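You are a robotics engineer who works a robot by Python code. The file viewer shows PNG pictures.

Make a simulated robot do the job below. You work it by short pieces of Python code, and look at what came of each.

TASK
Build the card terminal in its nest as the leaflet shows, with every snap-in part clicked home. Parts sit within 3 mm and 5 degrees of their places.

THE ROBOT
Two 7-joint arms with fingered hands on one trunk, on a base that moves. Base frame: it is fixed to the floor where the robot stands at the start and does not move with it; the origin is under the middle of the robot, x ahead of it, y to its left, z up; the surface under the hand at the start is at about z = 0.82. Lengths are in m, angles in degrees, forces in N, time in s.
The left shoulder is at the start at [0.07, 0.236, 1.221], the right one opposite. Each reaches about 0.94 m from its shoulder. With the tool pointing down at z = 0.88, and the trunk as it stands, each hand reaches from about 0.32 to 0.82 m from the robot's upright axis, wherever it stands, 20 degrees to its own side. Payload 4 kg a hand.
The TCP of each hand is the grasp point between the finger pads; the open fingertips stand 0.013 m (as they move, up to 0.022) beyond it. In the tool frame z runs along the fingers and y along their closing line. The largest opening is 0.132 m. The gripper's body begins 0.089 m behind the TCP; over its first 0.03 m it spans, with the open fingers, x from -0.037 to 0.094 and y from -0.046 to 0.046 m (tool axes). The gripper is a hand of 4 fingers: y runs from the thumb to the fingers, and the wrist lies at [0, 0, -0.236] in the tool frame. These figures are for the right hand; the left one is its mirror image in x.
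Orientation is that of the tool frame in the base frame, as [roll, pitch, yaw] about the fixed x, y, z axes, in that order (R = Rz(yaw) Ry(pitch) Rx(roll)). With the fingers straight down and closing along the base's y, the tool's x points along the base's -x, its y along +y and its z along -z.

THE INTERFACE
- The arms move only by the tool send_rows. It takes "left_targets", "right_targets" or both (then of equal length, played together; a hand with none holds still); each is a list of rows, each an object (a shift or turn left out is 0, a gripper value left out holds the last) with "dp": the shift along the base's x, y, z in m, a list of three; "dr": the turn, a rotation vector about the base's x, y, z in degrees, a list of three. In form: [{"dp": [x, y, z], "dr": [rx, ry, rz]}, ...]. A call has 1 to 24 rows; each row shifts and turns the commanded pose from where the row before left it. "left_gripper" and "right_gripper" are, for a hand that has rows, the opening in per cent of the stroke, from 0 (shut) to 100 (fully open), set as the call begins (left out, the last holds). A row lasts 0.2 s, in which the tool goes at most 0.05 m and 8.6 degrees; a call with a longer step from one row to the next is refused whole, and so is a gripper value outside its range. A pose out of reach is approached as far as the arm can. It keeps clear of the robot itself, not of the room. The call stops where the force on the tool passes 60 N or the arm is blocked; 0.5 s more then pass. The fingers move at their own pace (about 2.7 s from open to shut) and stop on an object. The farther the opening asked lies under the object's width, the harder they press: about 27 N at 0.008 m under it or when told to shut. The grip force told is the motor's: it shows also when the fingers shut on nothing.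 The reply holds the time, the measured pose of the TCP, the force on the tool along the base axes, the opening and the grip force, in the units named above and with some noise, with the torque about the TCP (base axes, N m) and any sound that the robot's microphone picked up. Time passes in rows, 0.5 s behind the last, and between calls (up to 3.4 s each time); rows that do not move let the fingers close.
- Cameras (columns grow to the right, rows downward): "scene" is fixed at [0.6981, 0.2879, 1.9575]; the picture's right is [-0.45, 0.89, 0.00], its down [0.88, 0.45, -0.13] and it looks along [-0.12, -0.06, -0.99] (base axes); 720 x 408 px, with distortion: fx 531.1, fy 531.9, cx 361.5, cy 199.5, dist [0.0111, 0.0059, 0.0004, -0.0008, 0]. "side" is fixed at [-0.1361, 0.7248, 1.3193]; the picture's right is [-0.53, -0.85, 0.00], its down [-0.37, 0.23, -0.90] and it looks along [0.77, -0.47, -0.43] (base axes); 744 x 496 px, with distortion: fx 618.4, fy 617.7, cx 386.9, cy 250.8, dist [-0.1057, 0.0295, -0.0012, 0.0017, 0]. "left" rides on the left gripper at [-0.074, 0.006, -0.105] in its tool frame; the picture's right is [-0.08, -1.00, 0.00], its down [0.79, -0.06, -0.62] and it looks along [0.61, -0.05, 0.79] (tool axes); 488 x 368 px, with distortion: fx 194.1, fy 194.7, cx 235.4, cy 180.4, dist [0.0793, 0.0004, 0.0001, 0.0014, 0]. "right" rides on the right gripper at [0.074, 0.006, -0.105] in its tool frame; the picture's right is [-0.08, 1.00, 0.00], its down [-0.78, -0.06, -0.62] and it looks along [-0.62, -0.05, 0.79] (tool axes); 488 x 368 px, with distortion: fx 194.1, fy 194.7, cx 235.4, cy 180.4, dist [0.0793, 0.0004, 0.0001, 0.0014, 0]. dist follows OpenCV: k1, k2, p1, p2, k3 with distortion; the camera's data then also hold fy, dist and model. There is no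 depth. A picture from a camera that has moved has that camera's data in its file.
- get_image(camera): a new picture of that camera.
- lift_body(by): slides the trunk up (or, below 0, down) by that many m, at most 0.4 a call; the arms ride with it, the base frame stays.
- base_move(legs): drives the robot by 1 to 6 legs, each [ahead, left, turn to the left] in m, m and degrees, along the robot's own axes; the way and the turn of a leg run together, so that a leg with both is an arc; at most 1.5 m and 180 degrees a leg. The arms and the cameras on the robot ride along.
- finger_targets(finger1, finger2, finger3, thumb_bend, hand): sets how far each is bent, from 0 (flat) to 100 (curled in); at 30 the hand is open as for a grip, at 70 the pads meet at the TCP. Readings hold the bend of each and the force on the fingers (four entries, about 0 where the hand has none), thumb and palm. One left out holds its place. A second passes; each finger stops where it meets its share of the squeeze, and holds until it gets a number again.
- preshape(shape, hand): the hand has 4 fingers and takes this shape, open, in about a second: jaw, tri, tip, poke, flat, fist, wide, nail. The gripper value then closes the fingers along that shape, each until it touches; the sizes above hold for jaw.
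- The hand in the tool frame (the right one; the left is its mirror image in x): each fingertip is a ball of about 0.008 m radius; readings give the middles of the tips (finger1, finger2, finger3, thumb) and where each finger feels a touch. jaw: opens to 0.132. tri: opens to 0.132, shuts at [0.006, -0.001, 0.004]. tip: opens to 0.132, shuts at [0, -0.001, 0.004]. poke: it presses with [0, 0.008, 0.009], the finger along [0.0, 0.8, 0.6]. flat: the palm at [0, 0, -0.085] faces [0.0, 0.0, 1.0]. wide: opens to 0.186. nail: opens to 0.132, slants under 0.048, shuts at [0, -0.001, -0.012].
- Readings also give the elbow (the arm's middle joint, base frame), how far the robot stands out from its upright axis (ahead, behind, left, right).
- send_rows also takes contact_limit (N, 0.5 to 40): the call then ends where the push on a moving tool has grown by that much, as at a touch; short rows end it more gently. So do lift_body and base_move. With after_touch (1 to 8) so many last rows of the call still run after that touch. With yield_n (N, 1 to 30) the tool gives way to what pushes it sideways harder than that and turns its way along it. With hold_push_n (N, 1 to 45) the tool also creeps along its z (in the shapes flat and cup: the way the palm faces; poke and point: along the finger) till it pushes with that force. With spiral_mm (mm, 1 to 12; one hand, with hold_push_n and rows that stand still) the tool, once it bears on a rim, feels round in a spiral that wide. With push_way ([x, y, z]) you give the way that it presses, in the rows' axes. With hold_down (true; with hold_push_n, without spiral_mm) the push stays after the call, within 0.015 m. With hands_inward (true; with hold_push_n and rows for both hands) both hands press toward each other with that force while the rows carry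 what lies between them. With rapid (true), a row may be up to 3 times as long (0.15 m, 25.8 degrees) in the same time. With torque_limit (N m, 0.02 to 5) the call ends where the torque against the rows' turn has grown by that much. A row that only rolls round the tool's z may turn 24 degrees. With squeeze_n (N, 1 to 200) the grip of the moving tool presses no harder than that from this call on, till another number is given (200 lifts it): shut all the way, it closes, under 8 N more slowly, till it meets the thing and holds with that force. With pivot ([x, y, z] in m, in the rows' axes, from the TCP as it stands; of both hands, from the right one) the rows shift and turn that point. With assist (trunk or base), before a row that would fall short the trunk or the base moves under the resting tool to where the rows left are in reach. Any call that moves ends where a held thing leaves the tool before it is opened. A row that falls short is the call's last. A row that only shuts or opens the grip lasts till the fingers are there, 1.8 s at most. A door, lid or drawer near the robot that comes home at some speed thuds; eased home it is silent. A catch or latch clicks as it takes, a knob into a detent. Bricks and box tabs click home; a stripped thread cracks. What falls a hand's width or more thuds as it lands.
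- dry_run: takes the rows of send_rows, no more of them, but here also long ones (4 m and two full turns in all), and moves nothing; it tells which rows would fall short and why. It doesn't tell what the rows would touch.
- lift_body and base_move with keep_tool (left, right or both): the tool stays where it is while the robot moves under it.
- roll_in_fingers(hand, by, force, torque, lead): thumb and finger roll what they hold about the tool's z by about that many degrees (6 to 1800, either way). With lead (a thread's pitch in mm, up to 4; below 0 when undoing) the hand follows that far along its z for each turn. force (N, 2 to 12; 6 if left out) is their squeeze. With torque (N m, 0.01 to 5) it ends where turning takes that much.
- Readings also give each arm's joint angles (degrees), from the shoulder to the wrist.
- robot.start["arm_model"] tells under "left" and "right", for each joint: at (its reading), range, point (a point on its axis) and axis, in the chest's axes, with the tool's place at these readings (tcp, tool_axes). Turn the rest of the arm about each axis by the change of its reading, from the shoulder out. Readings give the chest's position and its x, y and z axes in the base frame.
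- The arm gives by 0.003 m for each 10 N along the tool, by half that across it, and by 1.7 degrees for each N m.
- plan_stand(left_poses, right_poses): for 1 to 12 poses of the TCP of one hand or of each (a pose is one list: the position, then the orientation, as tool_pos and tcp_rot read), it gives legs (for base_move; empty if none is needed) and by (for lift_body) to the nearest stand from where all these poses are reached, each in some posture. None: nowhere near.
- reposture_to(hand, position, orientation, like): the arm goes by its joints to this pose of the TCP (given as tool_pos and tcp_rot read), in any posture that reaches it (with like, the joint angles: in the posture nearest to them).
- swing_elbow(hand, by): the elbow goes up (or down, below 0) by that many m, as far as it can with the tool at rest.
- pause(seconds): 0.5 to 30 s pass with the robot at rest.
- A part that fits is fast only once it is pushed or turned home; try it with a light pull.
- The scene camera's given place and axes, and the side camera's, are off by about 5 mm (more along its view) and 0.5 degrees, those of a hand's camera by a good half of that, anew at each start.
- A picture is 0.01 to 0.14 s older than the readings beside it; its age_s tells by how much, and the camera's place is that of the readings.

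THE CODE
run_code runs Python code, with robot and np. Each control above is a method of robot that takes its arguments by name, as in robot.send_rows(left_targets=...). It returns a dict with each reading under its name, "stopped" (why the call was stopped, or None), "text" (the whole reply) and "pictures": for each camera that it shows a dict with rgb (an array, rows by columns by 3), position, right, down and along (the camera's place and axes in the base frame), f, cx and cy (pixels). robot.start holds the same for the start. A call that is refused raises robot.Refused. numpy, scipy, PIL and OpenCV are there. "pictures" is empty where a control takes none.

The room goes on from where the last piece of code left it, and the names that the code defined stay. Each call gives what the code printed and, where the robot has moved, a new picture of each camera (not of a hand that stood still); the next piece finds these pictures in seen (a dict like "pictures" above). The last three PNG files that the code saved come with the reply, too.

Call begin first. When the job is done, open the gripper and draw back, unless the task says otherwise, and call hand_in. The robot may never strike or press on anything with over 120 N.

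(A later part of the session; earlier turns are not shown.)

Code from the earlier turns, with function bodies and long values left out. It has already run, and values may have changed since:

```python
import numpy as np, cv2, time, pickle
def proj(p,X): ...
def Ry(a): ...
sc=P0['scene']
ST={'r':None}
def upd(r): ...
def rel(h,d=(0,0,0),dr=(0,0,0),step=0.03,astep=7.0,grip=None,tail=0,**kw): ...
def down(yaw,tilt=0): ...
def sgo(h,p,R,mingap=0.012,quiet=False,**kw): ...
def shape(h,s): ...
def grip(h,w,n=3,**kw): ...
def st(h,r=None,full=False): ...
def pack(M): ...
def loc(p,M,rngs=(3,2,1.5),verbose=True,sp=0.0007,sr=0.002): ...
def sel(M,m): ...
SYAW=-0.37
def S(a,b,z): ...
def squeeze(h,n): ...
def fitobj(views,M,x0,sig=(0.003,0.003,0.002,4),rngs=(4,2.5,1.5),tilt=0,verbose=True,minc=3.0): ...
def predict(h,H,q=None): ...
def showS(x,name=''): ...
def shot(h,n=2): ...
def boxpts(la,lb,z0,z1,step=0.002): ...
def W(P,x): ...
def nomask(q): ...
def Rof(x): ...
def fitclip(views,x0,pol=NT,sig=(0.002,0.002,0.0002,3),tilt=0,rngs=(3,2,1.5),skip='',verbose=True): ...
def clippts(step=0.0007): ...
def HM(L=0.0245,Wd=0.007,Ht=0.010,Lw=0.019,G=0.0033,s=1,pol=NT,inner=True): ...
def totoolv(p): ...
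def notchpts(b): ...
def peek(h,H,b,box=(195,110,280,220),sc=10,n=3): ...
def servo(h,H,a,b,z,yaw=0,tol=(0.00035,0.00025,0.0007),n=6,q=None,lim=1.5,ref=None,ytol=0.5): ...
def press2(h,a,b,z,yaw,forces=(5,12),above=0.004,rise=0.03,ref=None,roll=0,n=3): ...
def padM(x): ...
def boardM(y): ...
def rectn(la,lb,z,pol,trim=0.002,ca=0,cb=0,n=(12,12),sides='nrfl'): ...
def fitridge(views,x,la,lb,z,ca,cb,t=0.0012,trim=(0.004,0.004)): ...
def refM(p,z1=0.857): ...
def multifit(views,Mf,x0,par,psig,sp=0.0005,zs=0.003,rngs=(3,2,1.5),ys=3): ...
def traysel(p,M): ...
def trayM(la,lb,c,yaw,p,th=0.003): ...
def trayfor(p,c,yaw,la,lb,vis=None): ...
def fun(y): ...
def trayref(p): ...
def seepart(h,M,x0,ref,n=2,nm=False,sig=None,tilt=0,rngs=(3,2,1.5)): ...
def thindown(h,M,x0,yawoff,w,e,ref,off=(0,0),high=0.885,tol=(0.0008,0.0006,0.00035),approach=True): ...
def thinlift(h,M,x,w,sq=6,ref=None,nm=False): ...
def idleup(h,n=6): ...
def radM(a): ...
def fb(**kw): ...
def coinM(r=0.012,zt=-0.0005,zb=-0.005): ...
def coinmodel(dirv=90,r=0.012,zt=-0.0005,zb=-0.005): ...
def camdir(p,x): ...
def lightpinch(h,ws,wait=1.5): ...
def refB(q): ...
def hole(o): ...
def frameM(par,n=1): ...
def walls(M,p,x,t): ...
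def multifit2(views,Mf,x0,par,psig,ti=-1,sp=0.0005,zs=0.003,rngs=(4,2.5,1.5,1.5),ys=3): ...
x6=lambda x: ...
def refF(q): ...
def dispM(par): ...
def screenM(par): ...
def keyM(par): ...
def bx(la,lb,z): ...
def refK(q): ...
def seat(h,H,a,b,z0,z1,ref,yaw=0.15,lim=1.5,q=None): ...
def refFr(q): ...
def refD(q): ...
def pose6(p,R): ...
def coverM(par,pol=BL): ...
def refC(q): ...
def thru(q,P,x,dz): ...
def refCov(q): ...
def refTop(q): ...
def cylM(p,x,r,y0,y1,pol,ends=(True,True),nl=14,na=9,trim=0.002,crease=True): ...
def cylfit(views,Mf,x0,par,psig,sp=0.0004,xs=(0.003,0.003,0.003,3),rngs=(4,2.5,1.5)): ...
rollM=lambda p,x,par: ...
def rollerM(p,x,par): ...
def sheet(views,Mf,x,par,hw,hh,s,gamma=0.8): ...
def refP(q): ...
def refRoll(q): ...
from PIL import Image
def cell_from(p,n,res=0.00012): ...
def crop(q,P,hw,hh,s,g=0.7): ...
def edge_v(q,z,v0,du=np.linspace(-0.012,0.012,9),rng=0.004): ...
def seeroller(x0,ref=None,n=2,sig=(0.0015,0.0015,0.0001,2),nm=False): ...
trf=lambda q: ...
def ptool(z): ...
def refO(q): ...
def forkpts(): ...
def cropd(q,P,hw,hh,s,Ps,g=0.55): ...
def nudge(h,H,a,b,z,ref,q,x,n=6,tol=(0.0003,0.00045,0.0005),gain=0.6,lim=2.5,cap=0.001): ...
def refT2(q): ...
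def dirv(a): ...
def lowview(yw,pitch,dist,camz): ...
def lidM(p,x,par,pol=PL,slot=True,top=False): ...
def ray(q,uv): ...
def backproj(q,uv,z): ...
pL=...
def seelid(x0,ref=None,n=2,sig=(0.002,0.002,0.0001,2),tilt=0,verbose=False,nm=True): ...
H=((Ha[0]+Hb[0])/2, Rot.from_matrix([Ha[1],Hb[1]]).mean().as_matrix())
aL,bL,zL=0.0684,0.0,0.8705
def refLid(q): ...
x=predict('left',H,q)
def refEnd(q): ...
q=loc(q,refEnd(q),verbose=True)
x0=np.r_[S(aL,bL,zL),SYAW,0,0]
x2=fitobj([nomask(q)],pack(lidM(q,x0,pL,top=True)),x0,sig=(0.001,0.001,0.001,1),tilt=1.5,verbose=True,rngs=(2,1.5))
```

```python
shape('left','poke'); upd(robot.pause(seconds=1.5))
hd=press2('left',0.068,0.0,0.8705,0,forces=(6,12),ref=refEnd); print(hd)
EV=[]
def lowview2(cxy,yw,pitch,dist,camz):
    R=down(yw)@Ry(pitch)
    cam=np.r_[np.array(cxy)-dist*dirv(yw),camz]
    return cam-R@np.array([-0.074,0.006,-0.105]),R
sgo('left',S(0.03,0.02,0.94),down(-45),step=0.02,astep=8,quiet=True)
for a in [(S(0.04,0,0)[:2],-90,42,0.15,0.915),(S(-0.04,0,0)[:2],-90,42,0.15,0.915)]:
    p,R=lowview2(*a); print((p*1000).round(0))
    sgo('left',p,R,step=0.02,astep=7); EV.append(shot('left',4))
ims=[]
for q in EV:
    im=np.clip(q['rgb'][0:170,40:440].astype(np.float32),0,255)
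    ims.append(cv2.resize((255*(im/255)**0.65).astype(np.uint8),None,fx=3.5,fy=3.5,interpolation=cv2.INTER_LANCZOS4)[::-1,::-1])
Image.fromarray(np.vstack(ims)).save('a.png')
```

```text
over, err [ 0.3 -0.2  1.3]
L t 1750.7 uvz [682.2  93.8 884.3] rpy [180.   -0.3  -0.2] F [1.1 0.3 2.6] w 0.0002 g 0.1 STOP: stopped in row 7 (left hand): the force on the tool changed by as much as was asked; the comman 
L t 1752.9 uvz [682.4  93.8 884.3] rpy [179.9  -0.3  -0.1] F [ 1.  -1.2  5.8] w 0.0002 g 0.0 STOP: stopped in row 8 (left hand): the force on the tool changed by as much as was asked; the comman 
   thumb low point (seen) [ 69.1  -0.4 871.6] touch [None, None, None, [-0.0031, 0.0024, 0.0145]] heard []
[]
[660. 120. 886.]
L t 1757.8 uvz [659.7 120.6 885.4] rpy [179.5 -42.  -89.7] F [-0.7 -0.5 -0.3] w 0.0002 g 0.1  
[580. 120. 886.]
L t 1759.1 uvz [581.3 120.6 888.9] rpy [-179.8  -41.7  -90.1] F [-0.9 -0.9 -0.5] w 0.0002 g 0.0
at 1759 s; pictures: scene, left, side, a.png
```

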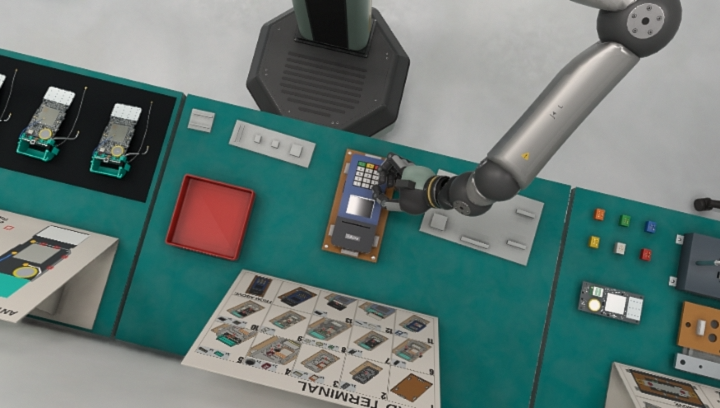

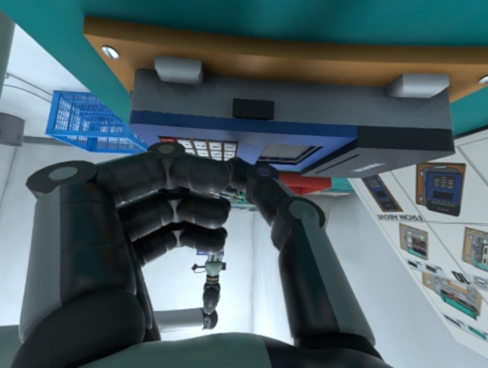

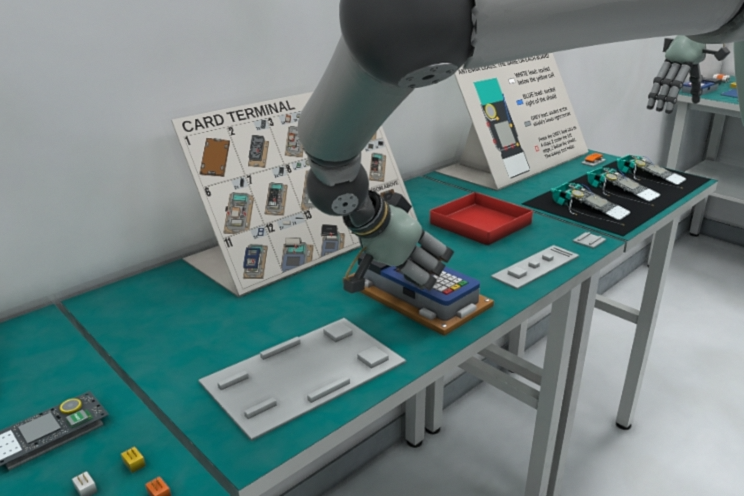

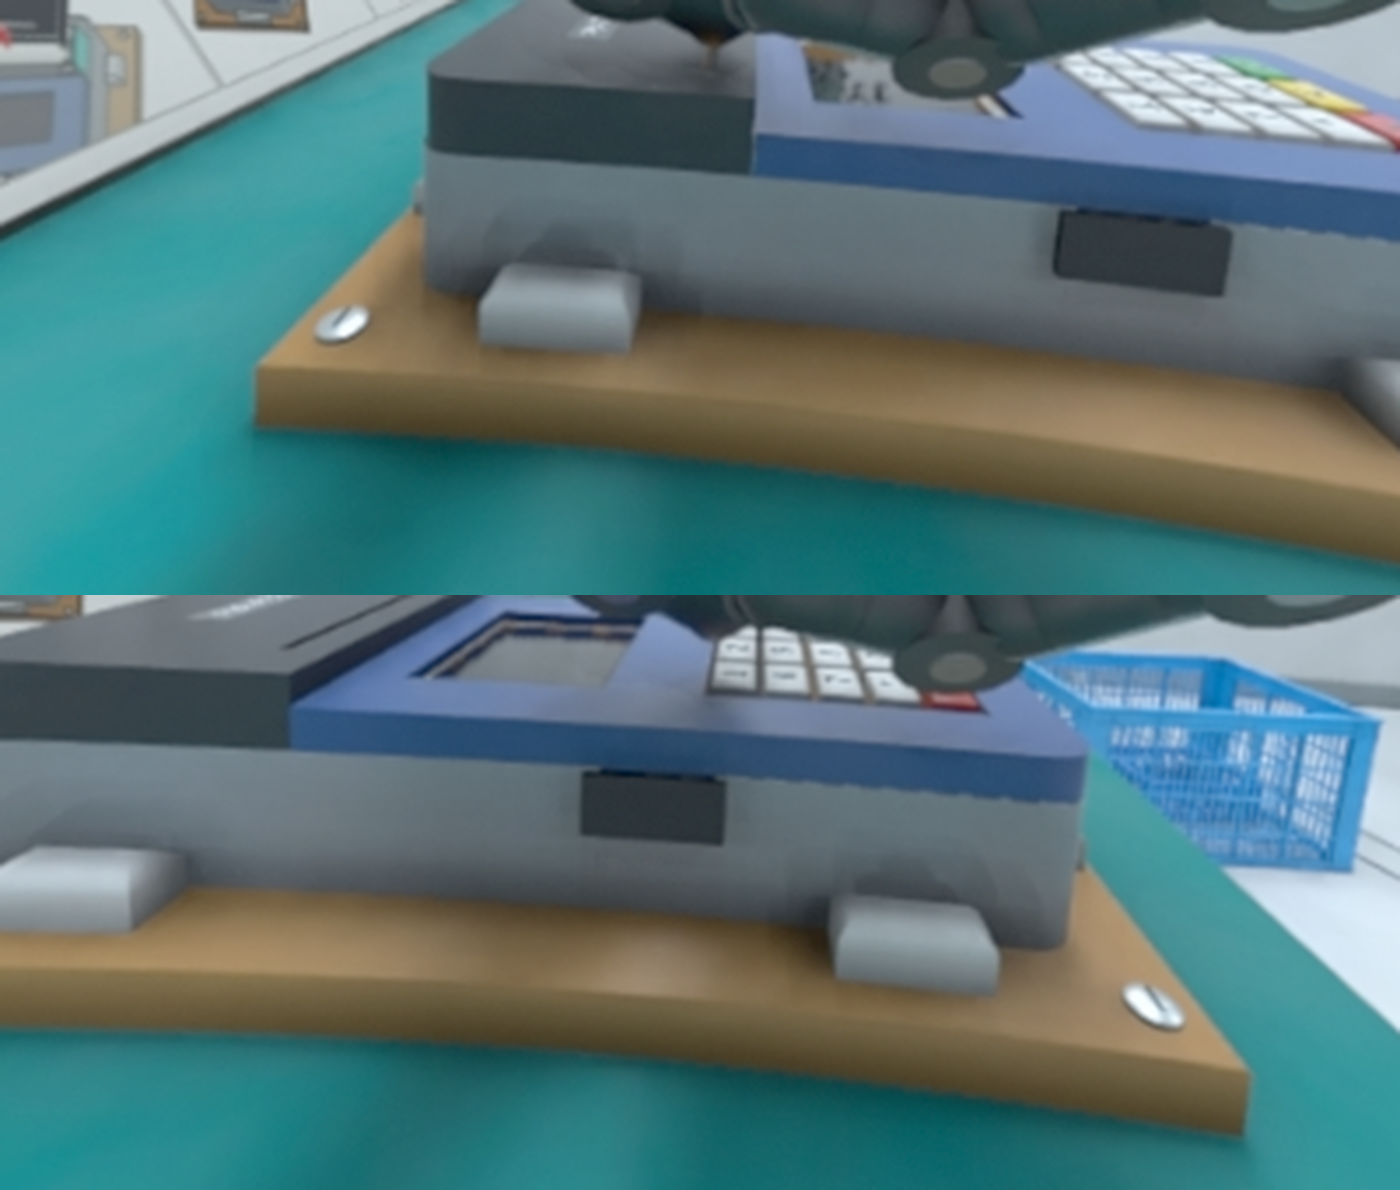

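```python
sgo('left',(0.58,0.13,0.96),down(-90)@Ry(15),step=0.02,astep=7,quiet=True)
sgo('left',(0.66,0.10,0.99),down(0),step=0.025,astep=8,quiet=True)
shape('left','jaw'); squeeze('left',200); grip('left',0.132,n=4)
qE=shot('left',3)
sgo('left',(0.48,0.40,1.03),down(-20),step=0.03,astep=8)
st('left',full=True); st('right',full=True)
upd(robot.pause(seconds=2.0))
sc=robot.get_image(camera='scene')['pictures']['scene']['rgb']
Image.fromarray(sc[90:330,150:570]).resize((420*3,240*3),Image.LANCZOS).save('a.png')
Image.fromarray(np.clip(qE['rgb'],0,255).astype(np.uint8)[::-1,::-1]).resize((488*3,368*3),Image.LANCZOS).save('b.png')
```

```text
Traceback (most recent call last):
  File "code312", line 6, in <module>
    sgo('left',(0.48,0.40,1.03),down(-20),step=0.03,astep=8)
    ~~~^^^^^^^^^^^^^^^^^^^^^^^^^^^^^^^^^^^^^^^^^^^^^^^^^^^^^
RuntimeError: left hand would fall short: row 7, 8 (row 7: joint 3, 5 at its end (1 is at the shoulder); short by 0.033 m and 2.0 degrees; another posture of the arm reaches the last pose; with assist the robot looks for a place from which the rows are in reach)
left fingertips at the last pose, as now bent (base frame): [[0.344, 0.429, 1.026], [0.366, 0.426, 1.026], [0.389, 0.423, 1.026], [0.384, 0.574, 1.026]]
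at 1766 s; pictures: scene, left, side
```

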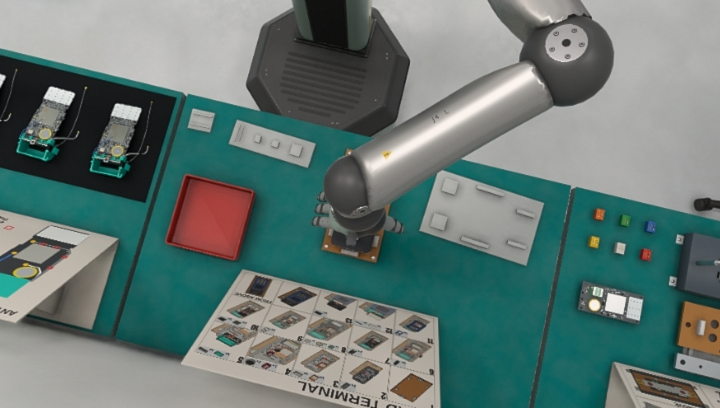

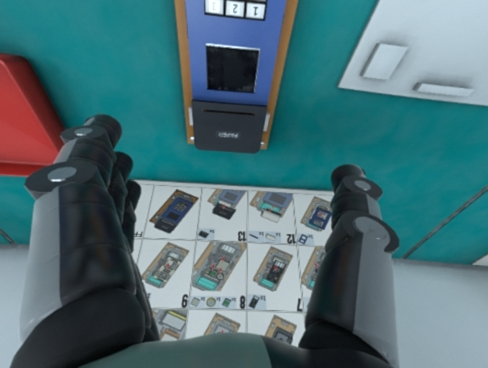

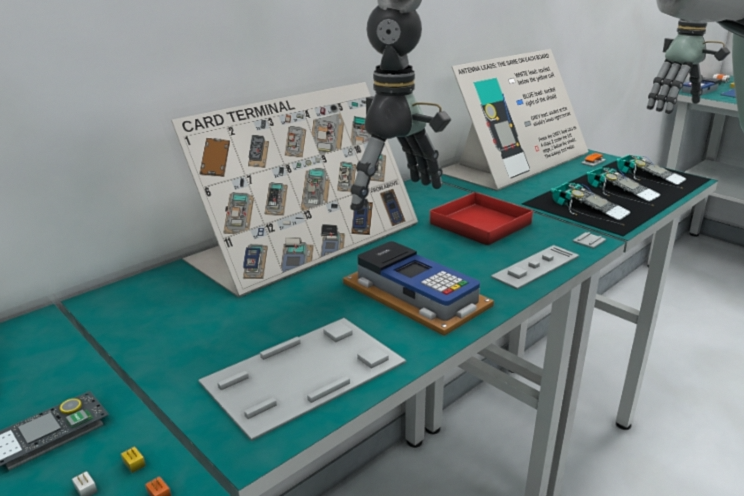

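```python
for p,yw in [((0.56,0.36,0.99),0),((0.58,0.33,0.98),0),((0.60,0.30,0.98),0)]:
    try:
        sgo('left',p,down(yw),step=0.03,astep=8); break
    except Exception as e: print('no',p,str(e)[:80])
upd(robot.pause(seconds=2.0))
st('left',full=True); st('right',full=True)
sc=robot.get_image(camera='scene')['pictures']['scene']['rgb']
Image.fromarray(sc[90:330,150:570]).resize((420*3,240*3),Image.LANCZOS).save('a.png')
sd_=robot.get_image(camera='side')['pictures']['side']['rgb']
Image.fromarray(sd_[200:360,300:540]).resize((240*5,160*5),Image.LANCZOS).save('b.png')
```

```text
L t 1768.6 uvz [560.5 361.1 992. ] rpy [179.9   0.   -0.1] F [-0.1 -0.3 -1.2] w 0.1315 g 0.1  
L t 1770.6 uvz [560.5 361.1 992. ] rpy [179.9   0.   -0.1] F [ 0.2 -0.   0.2] w 0.1315 g 0.0  
   q [115.8, 77.5, -122.1, 100.4, -82.1, 4.1, 21.8] ff [0.0, 0.0, 0.1, 0.0, 0.0, 0.0] tips [[-23.5, 74.2, 4.5], [0.0, 74.0, 4.9], [23.1, 74.0, 4.8], [-0.3, -74.6, 3.4]] T [0.0, 0.02, -0.02]
R t 1770.6 uvz [ 540.6 -699.8 1022.9] rpy [-179.9    0.   170. ] F [-0.8  0.1 -0.8] w 0.1316 g 0.0  
   q [140.6, 79.2, -145.0, 95.4, -84.2, 7.7, 22.2] ff [0.1, 0.1, 0.0, 0.1, 0.0, 0.1] tips [[22.7, 73.0, 4.7], [0.0, 74.1, 5.0], [-22.5, 73.9, 4.7], [-0.5, -76.5, 3.0]] T [0.0, -0.02, -0.03]
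at 1771 s; pictures: scene, left, side, a.png, b.png
```

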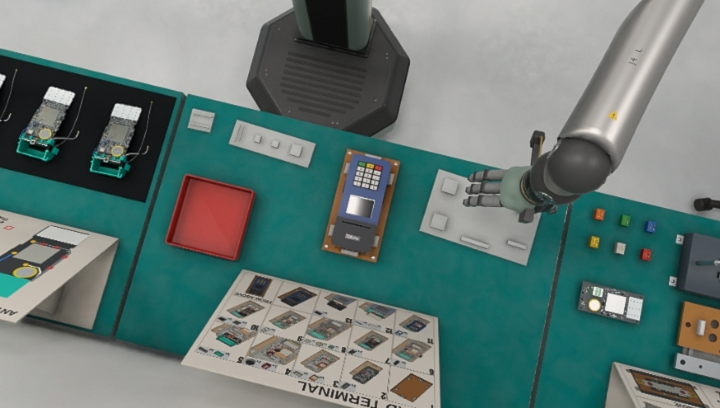

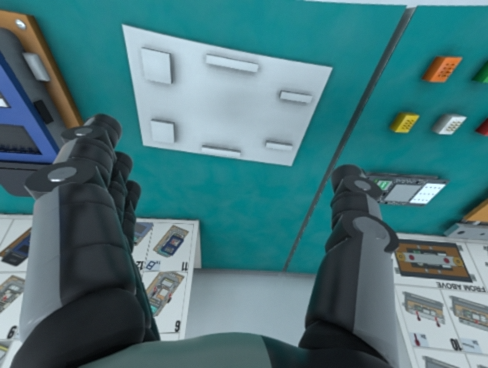

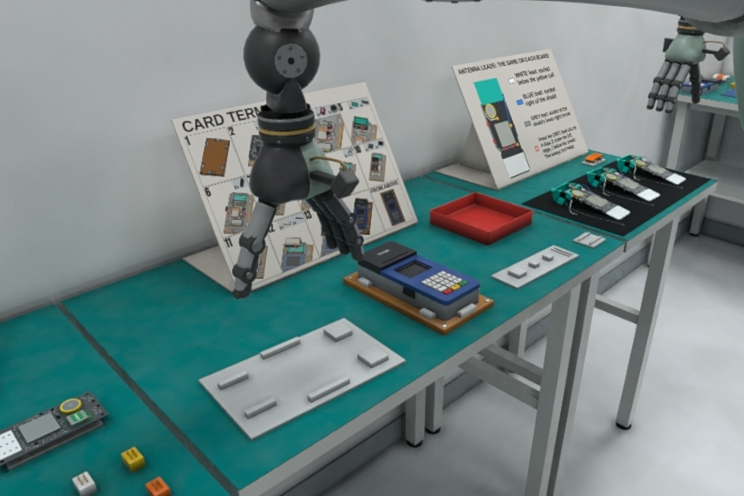

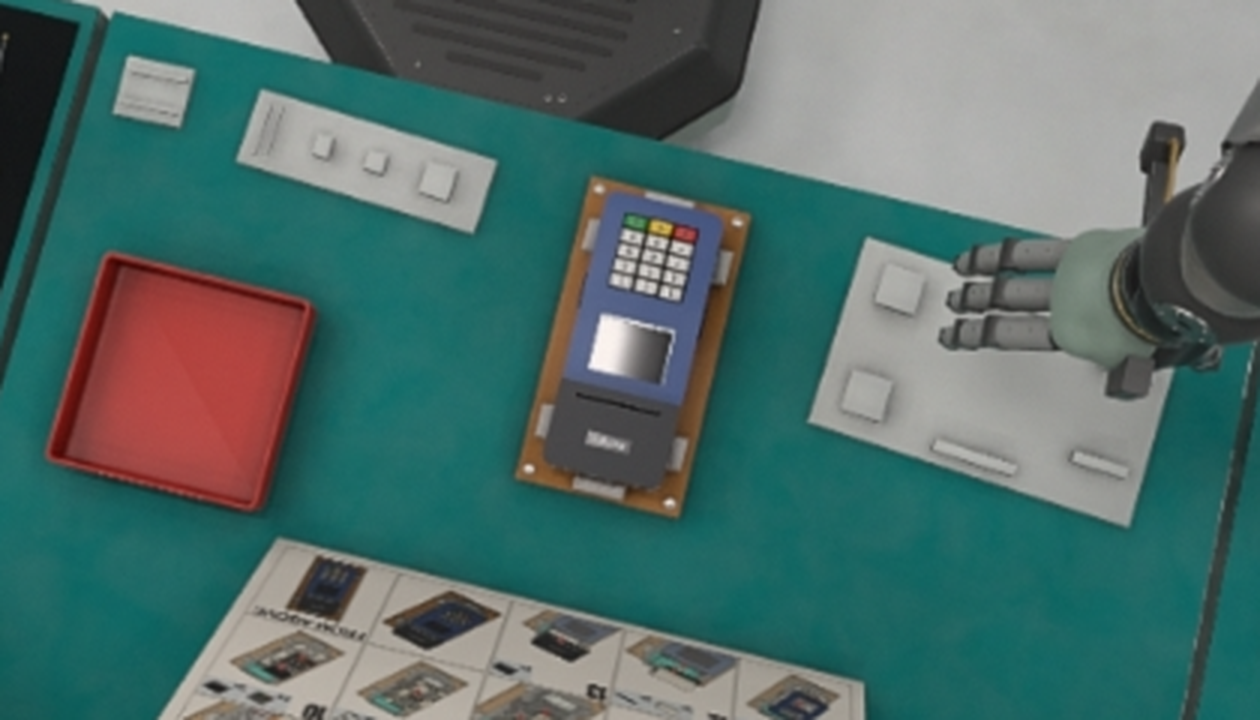

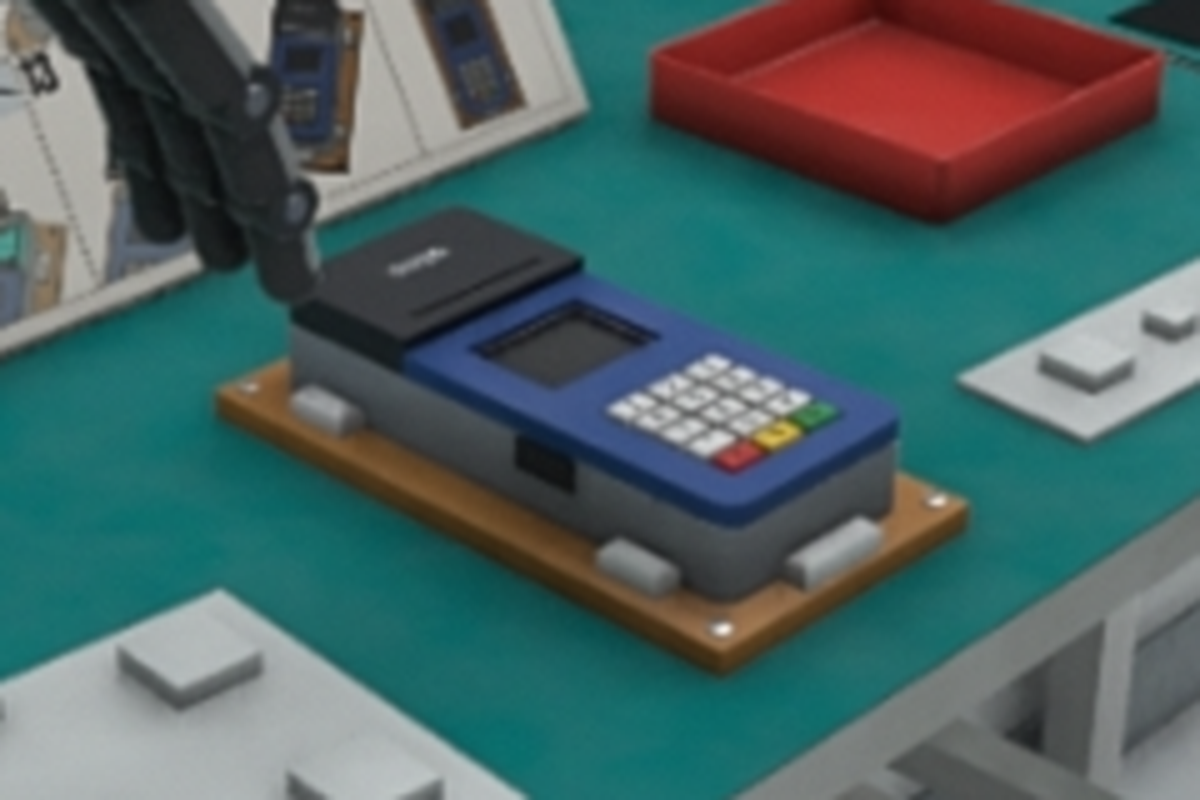

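Request:
hand_in()

```text
Handed in.
```

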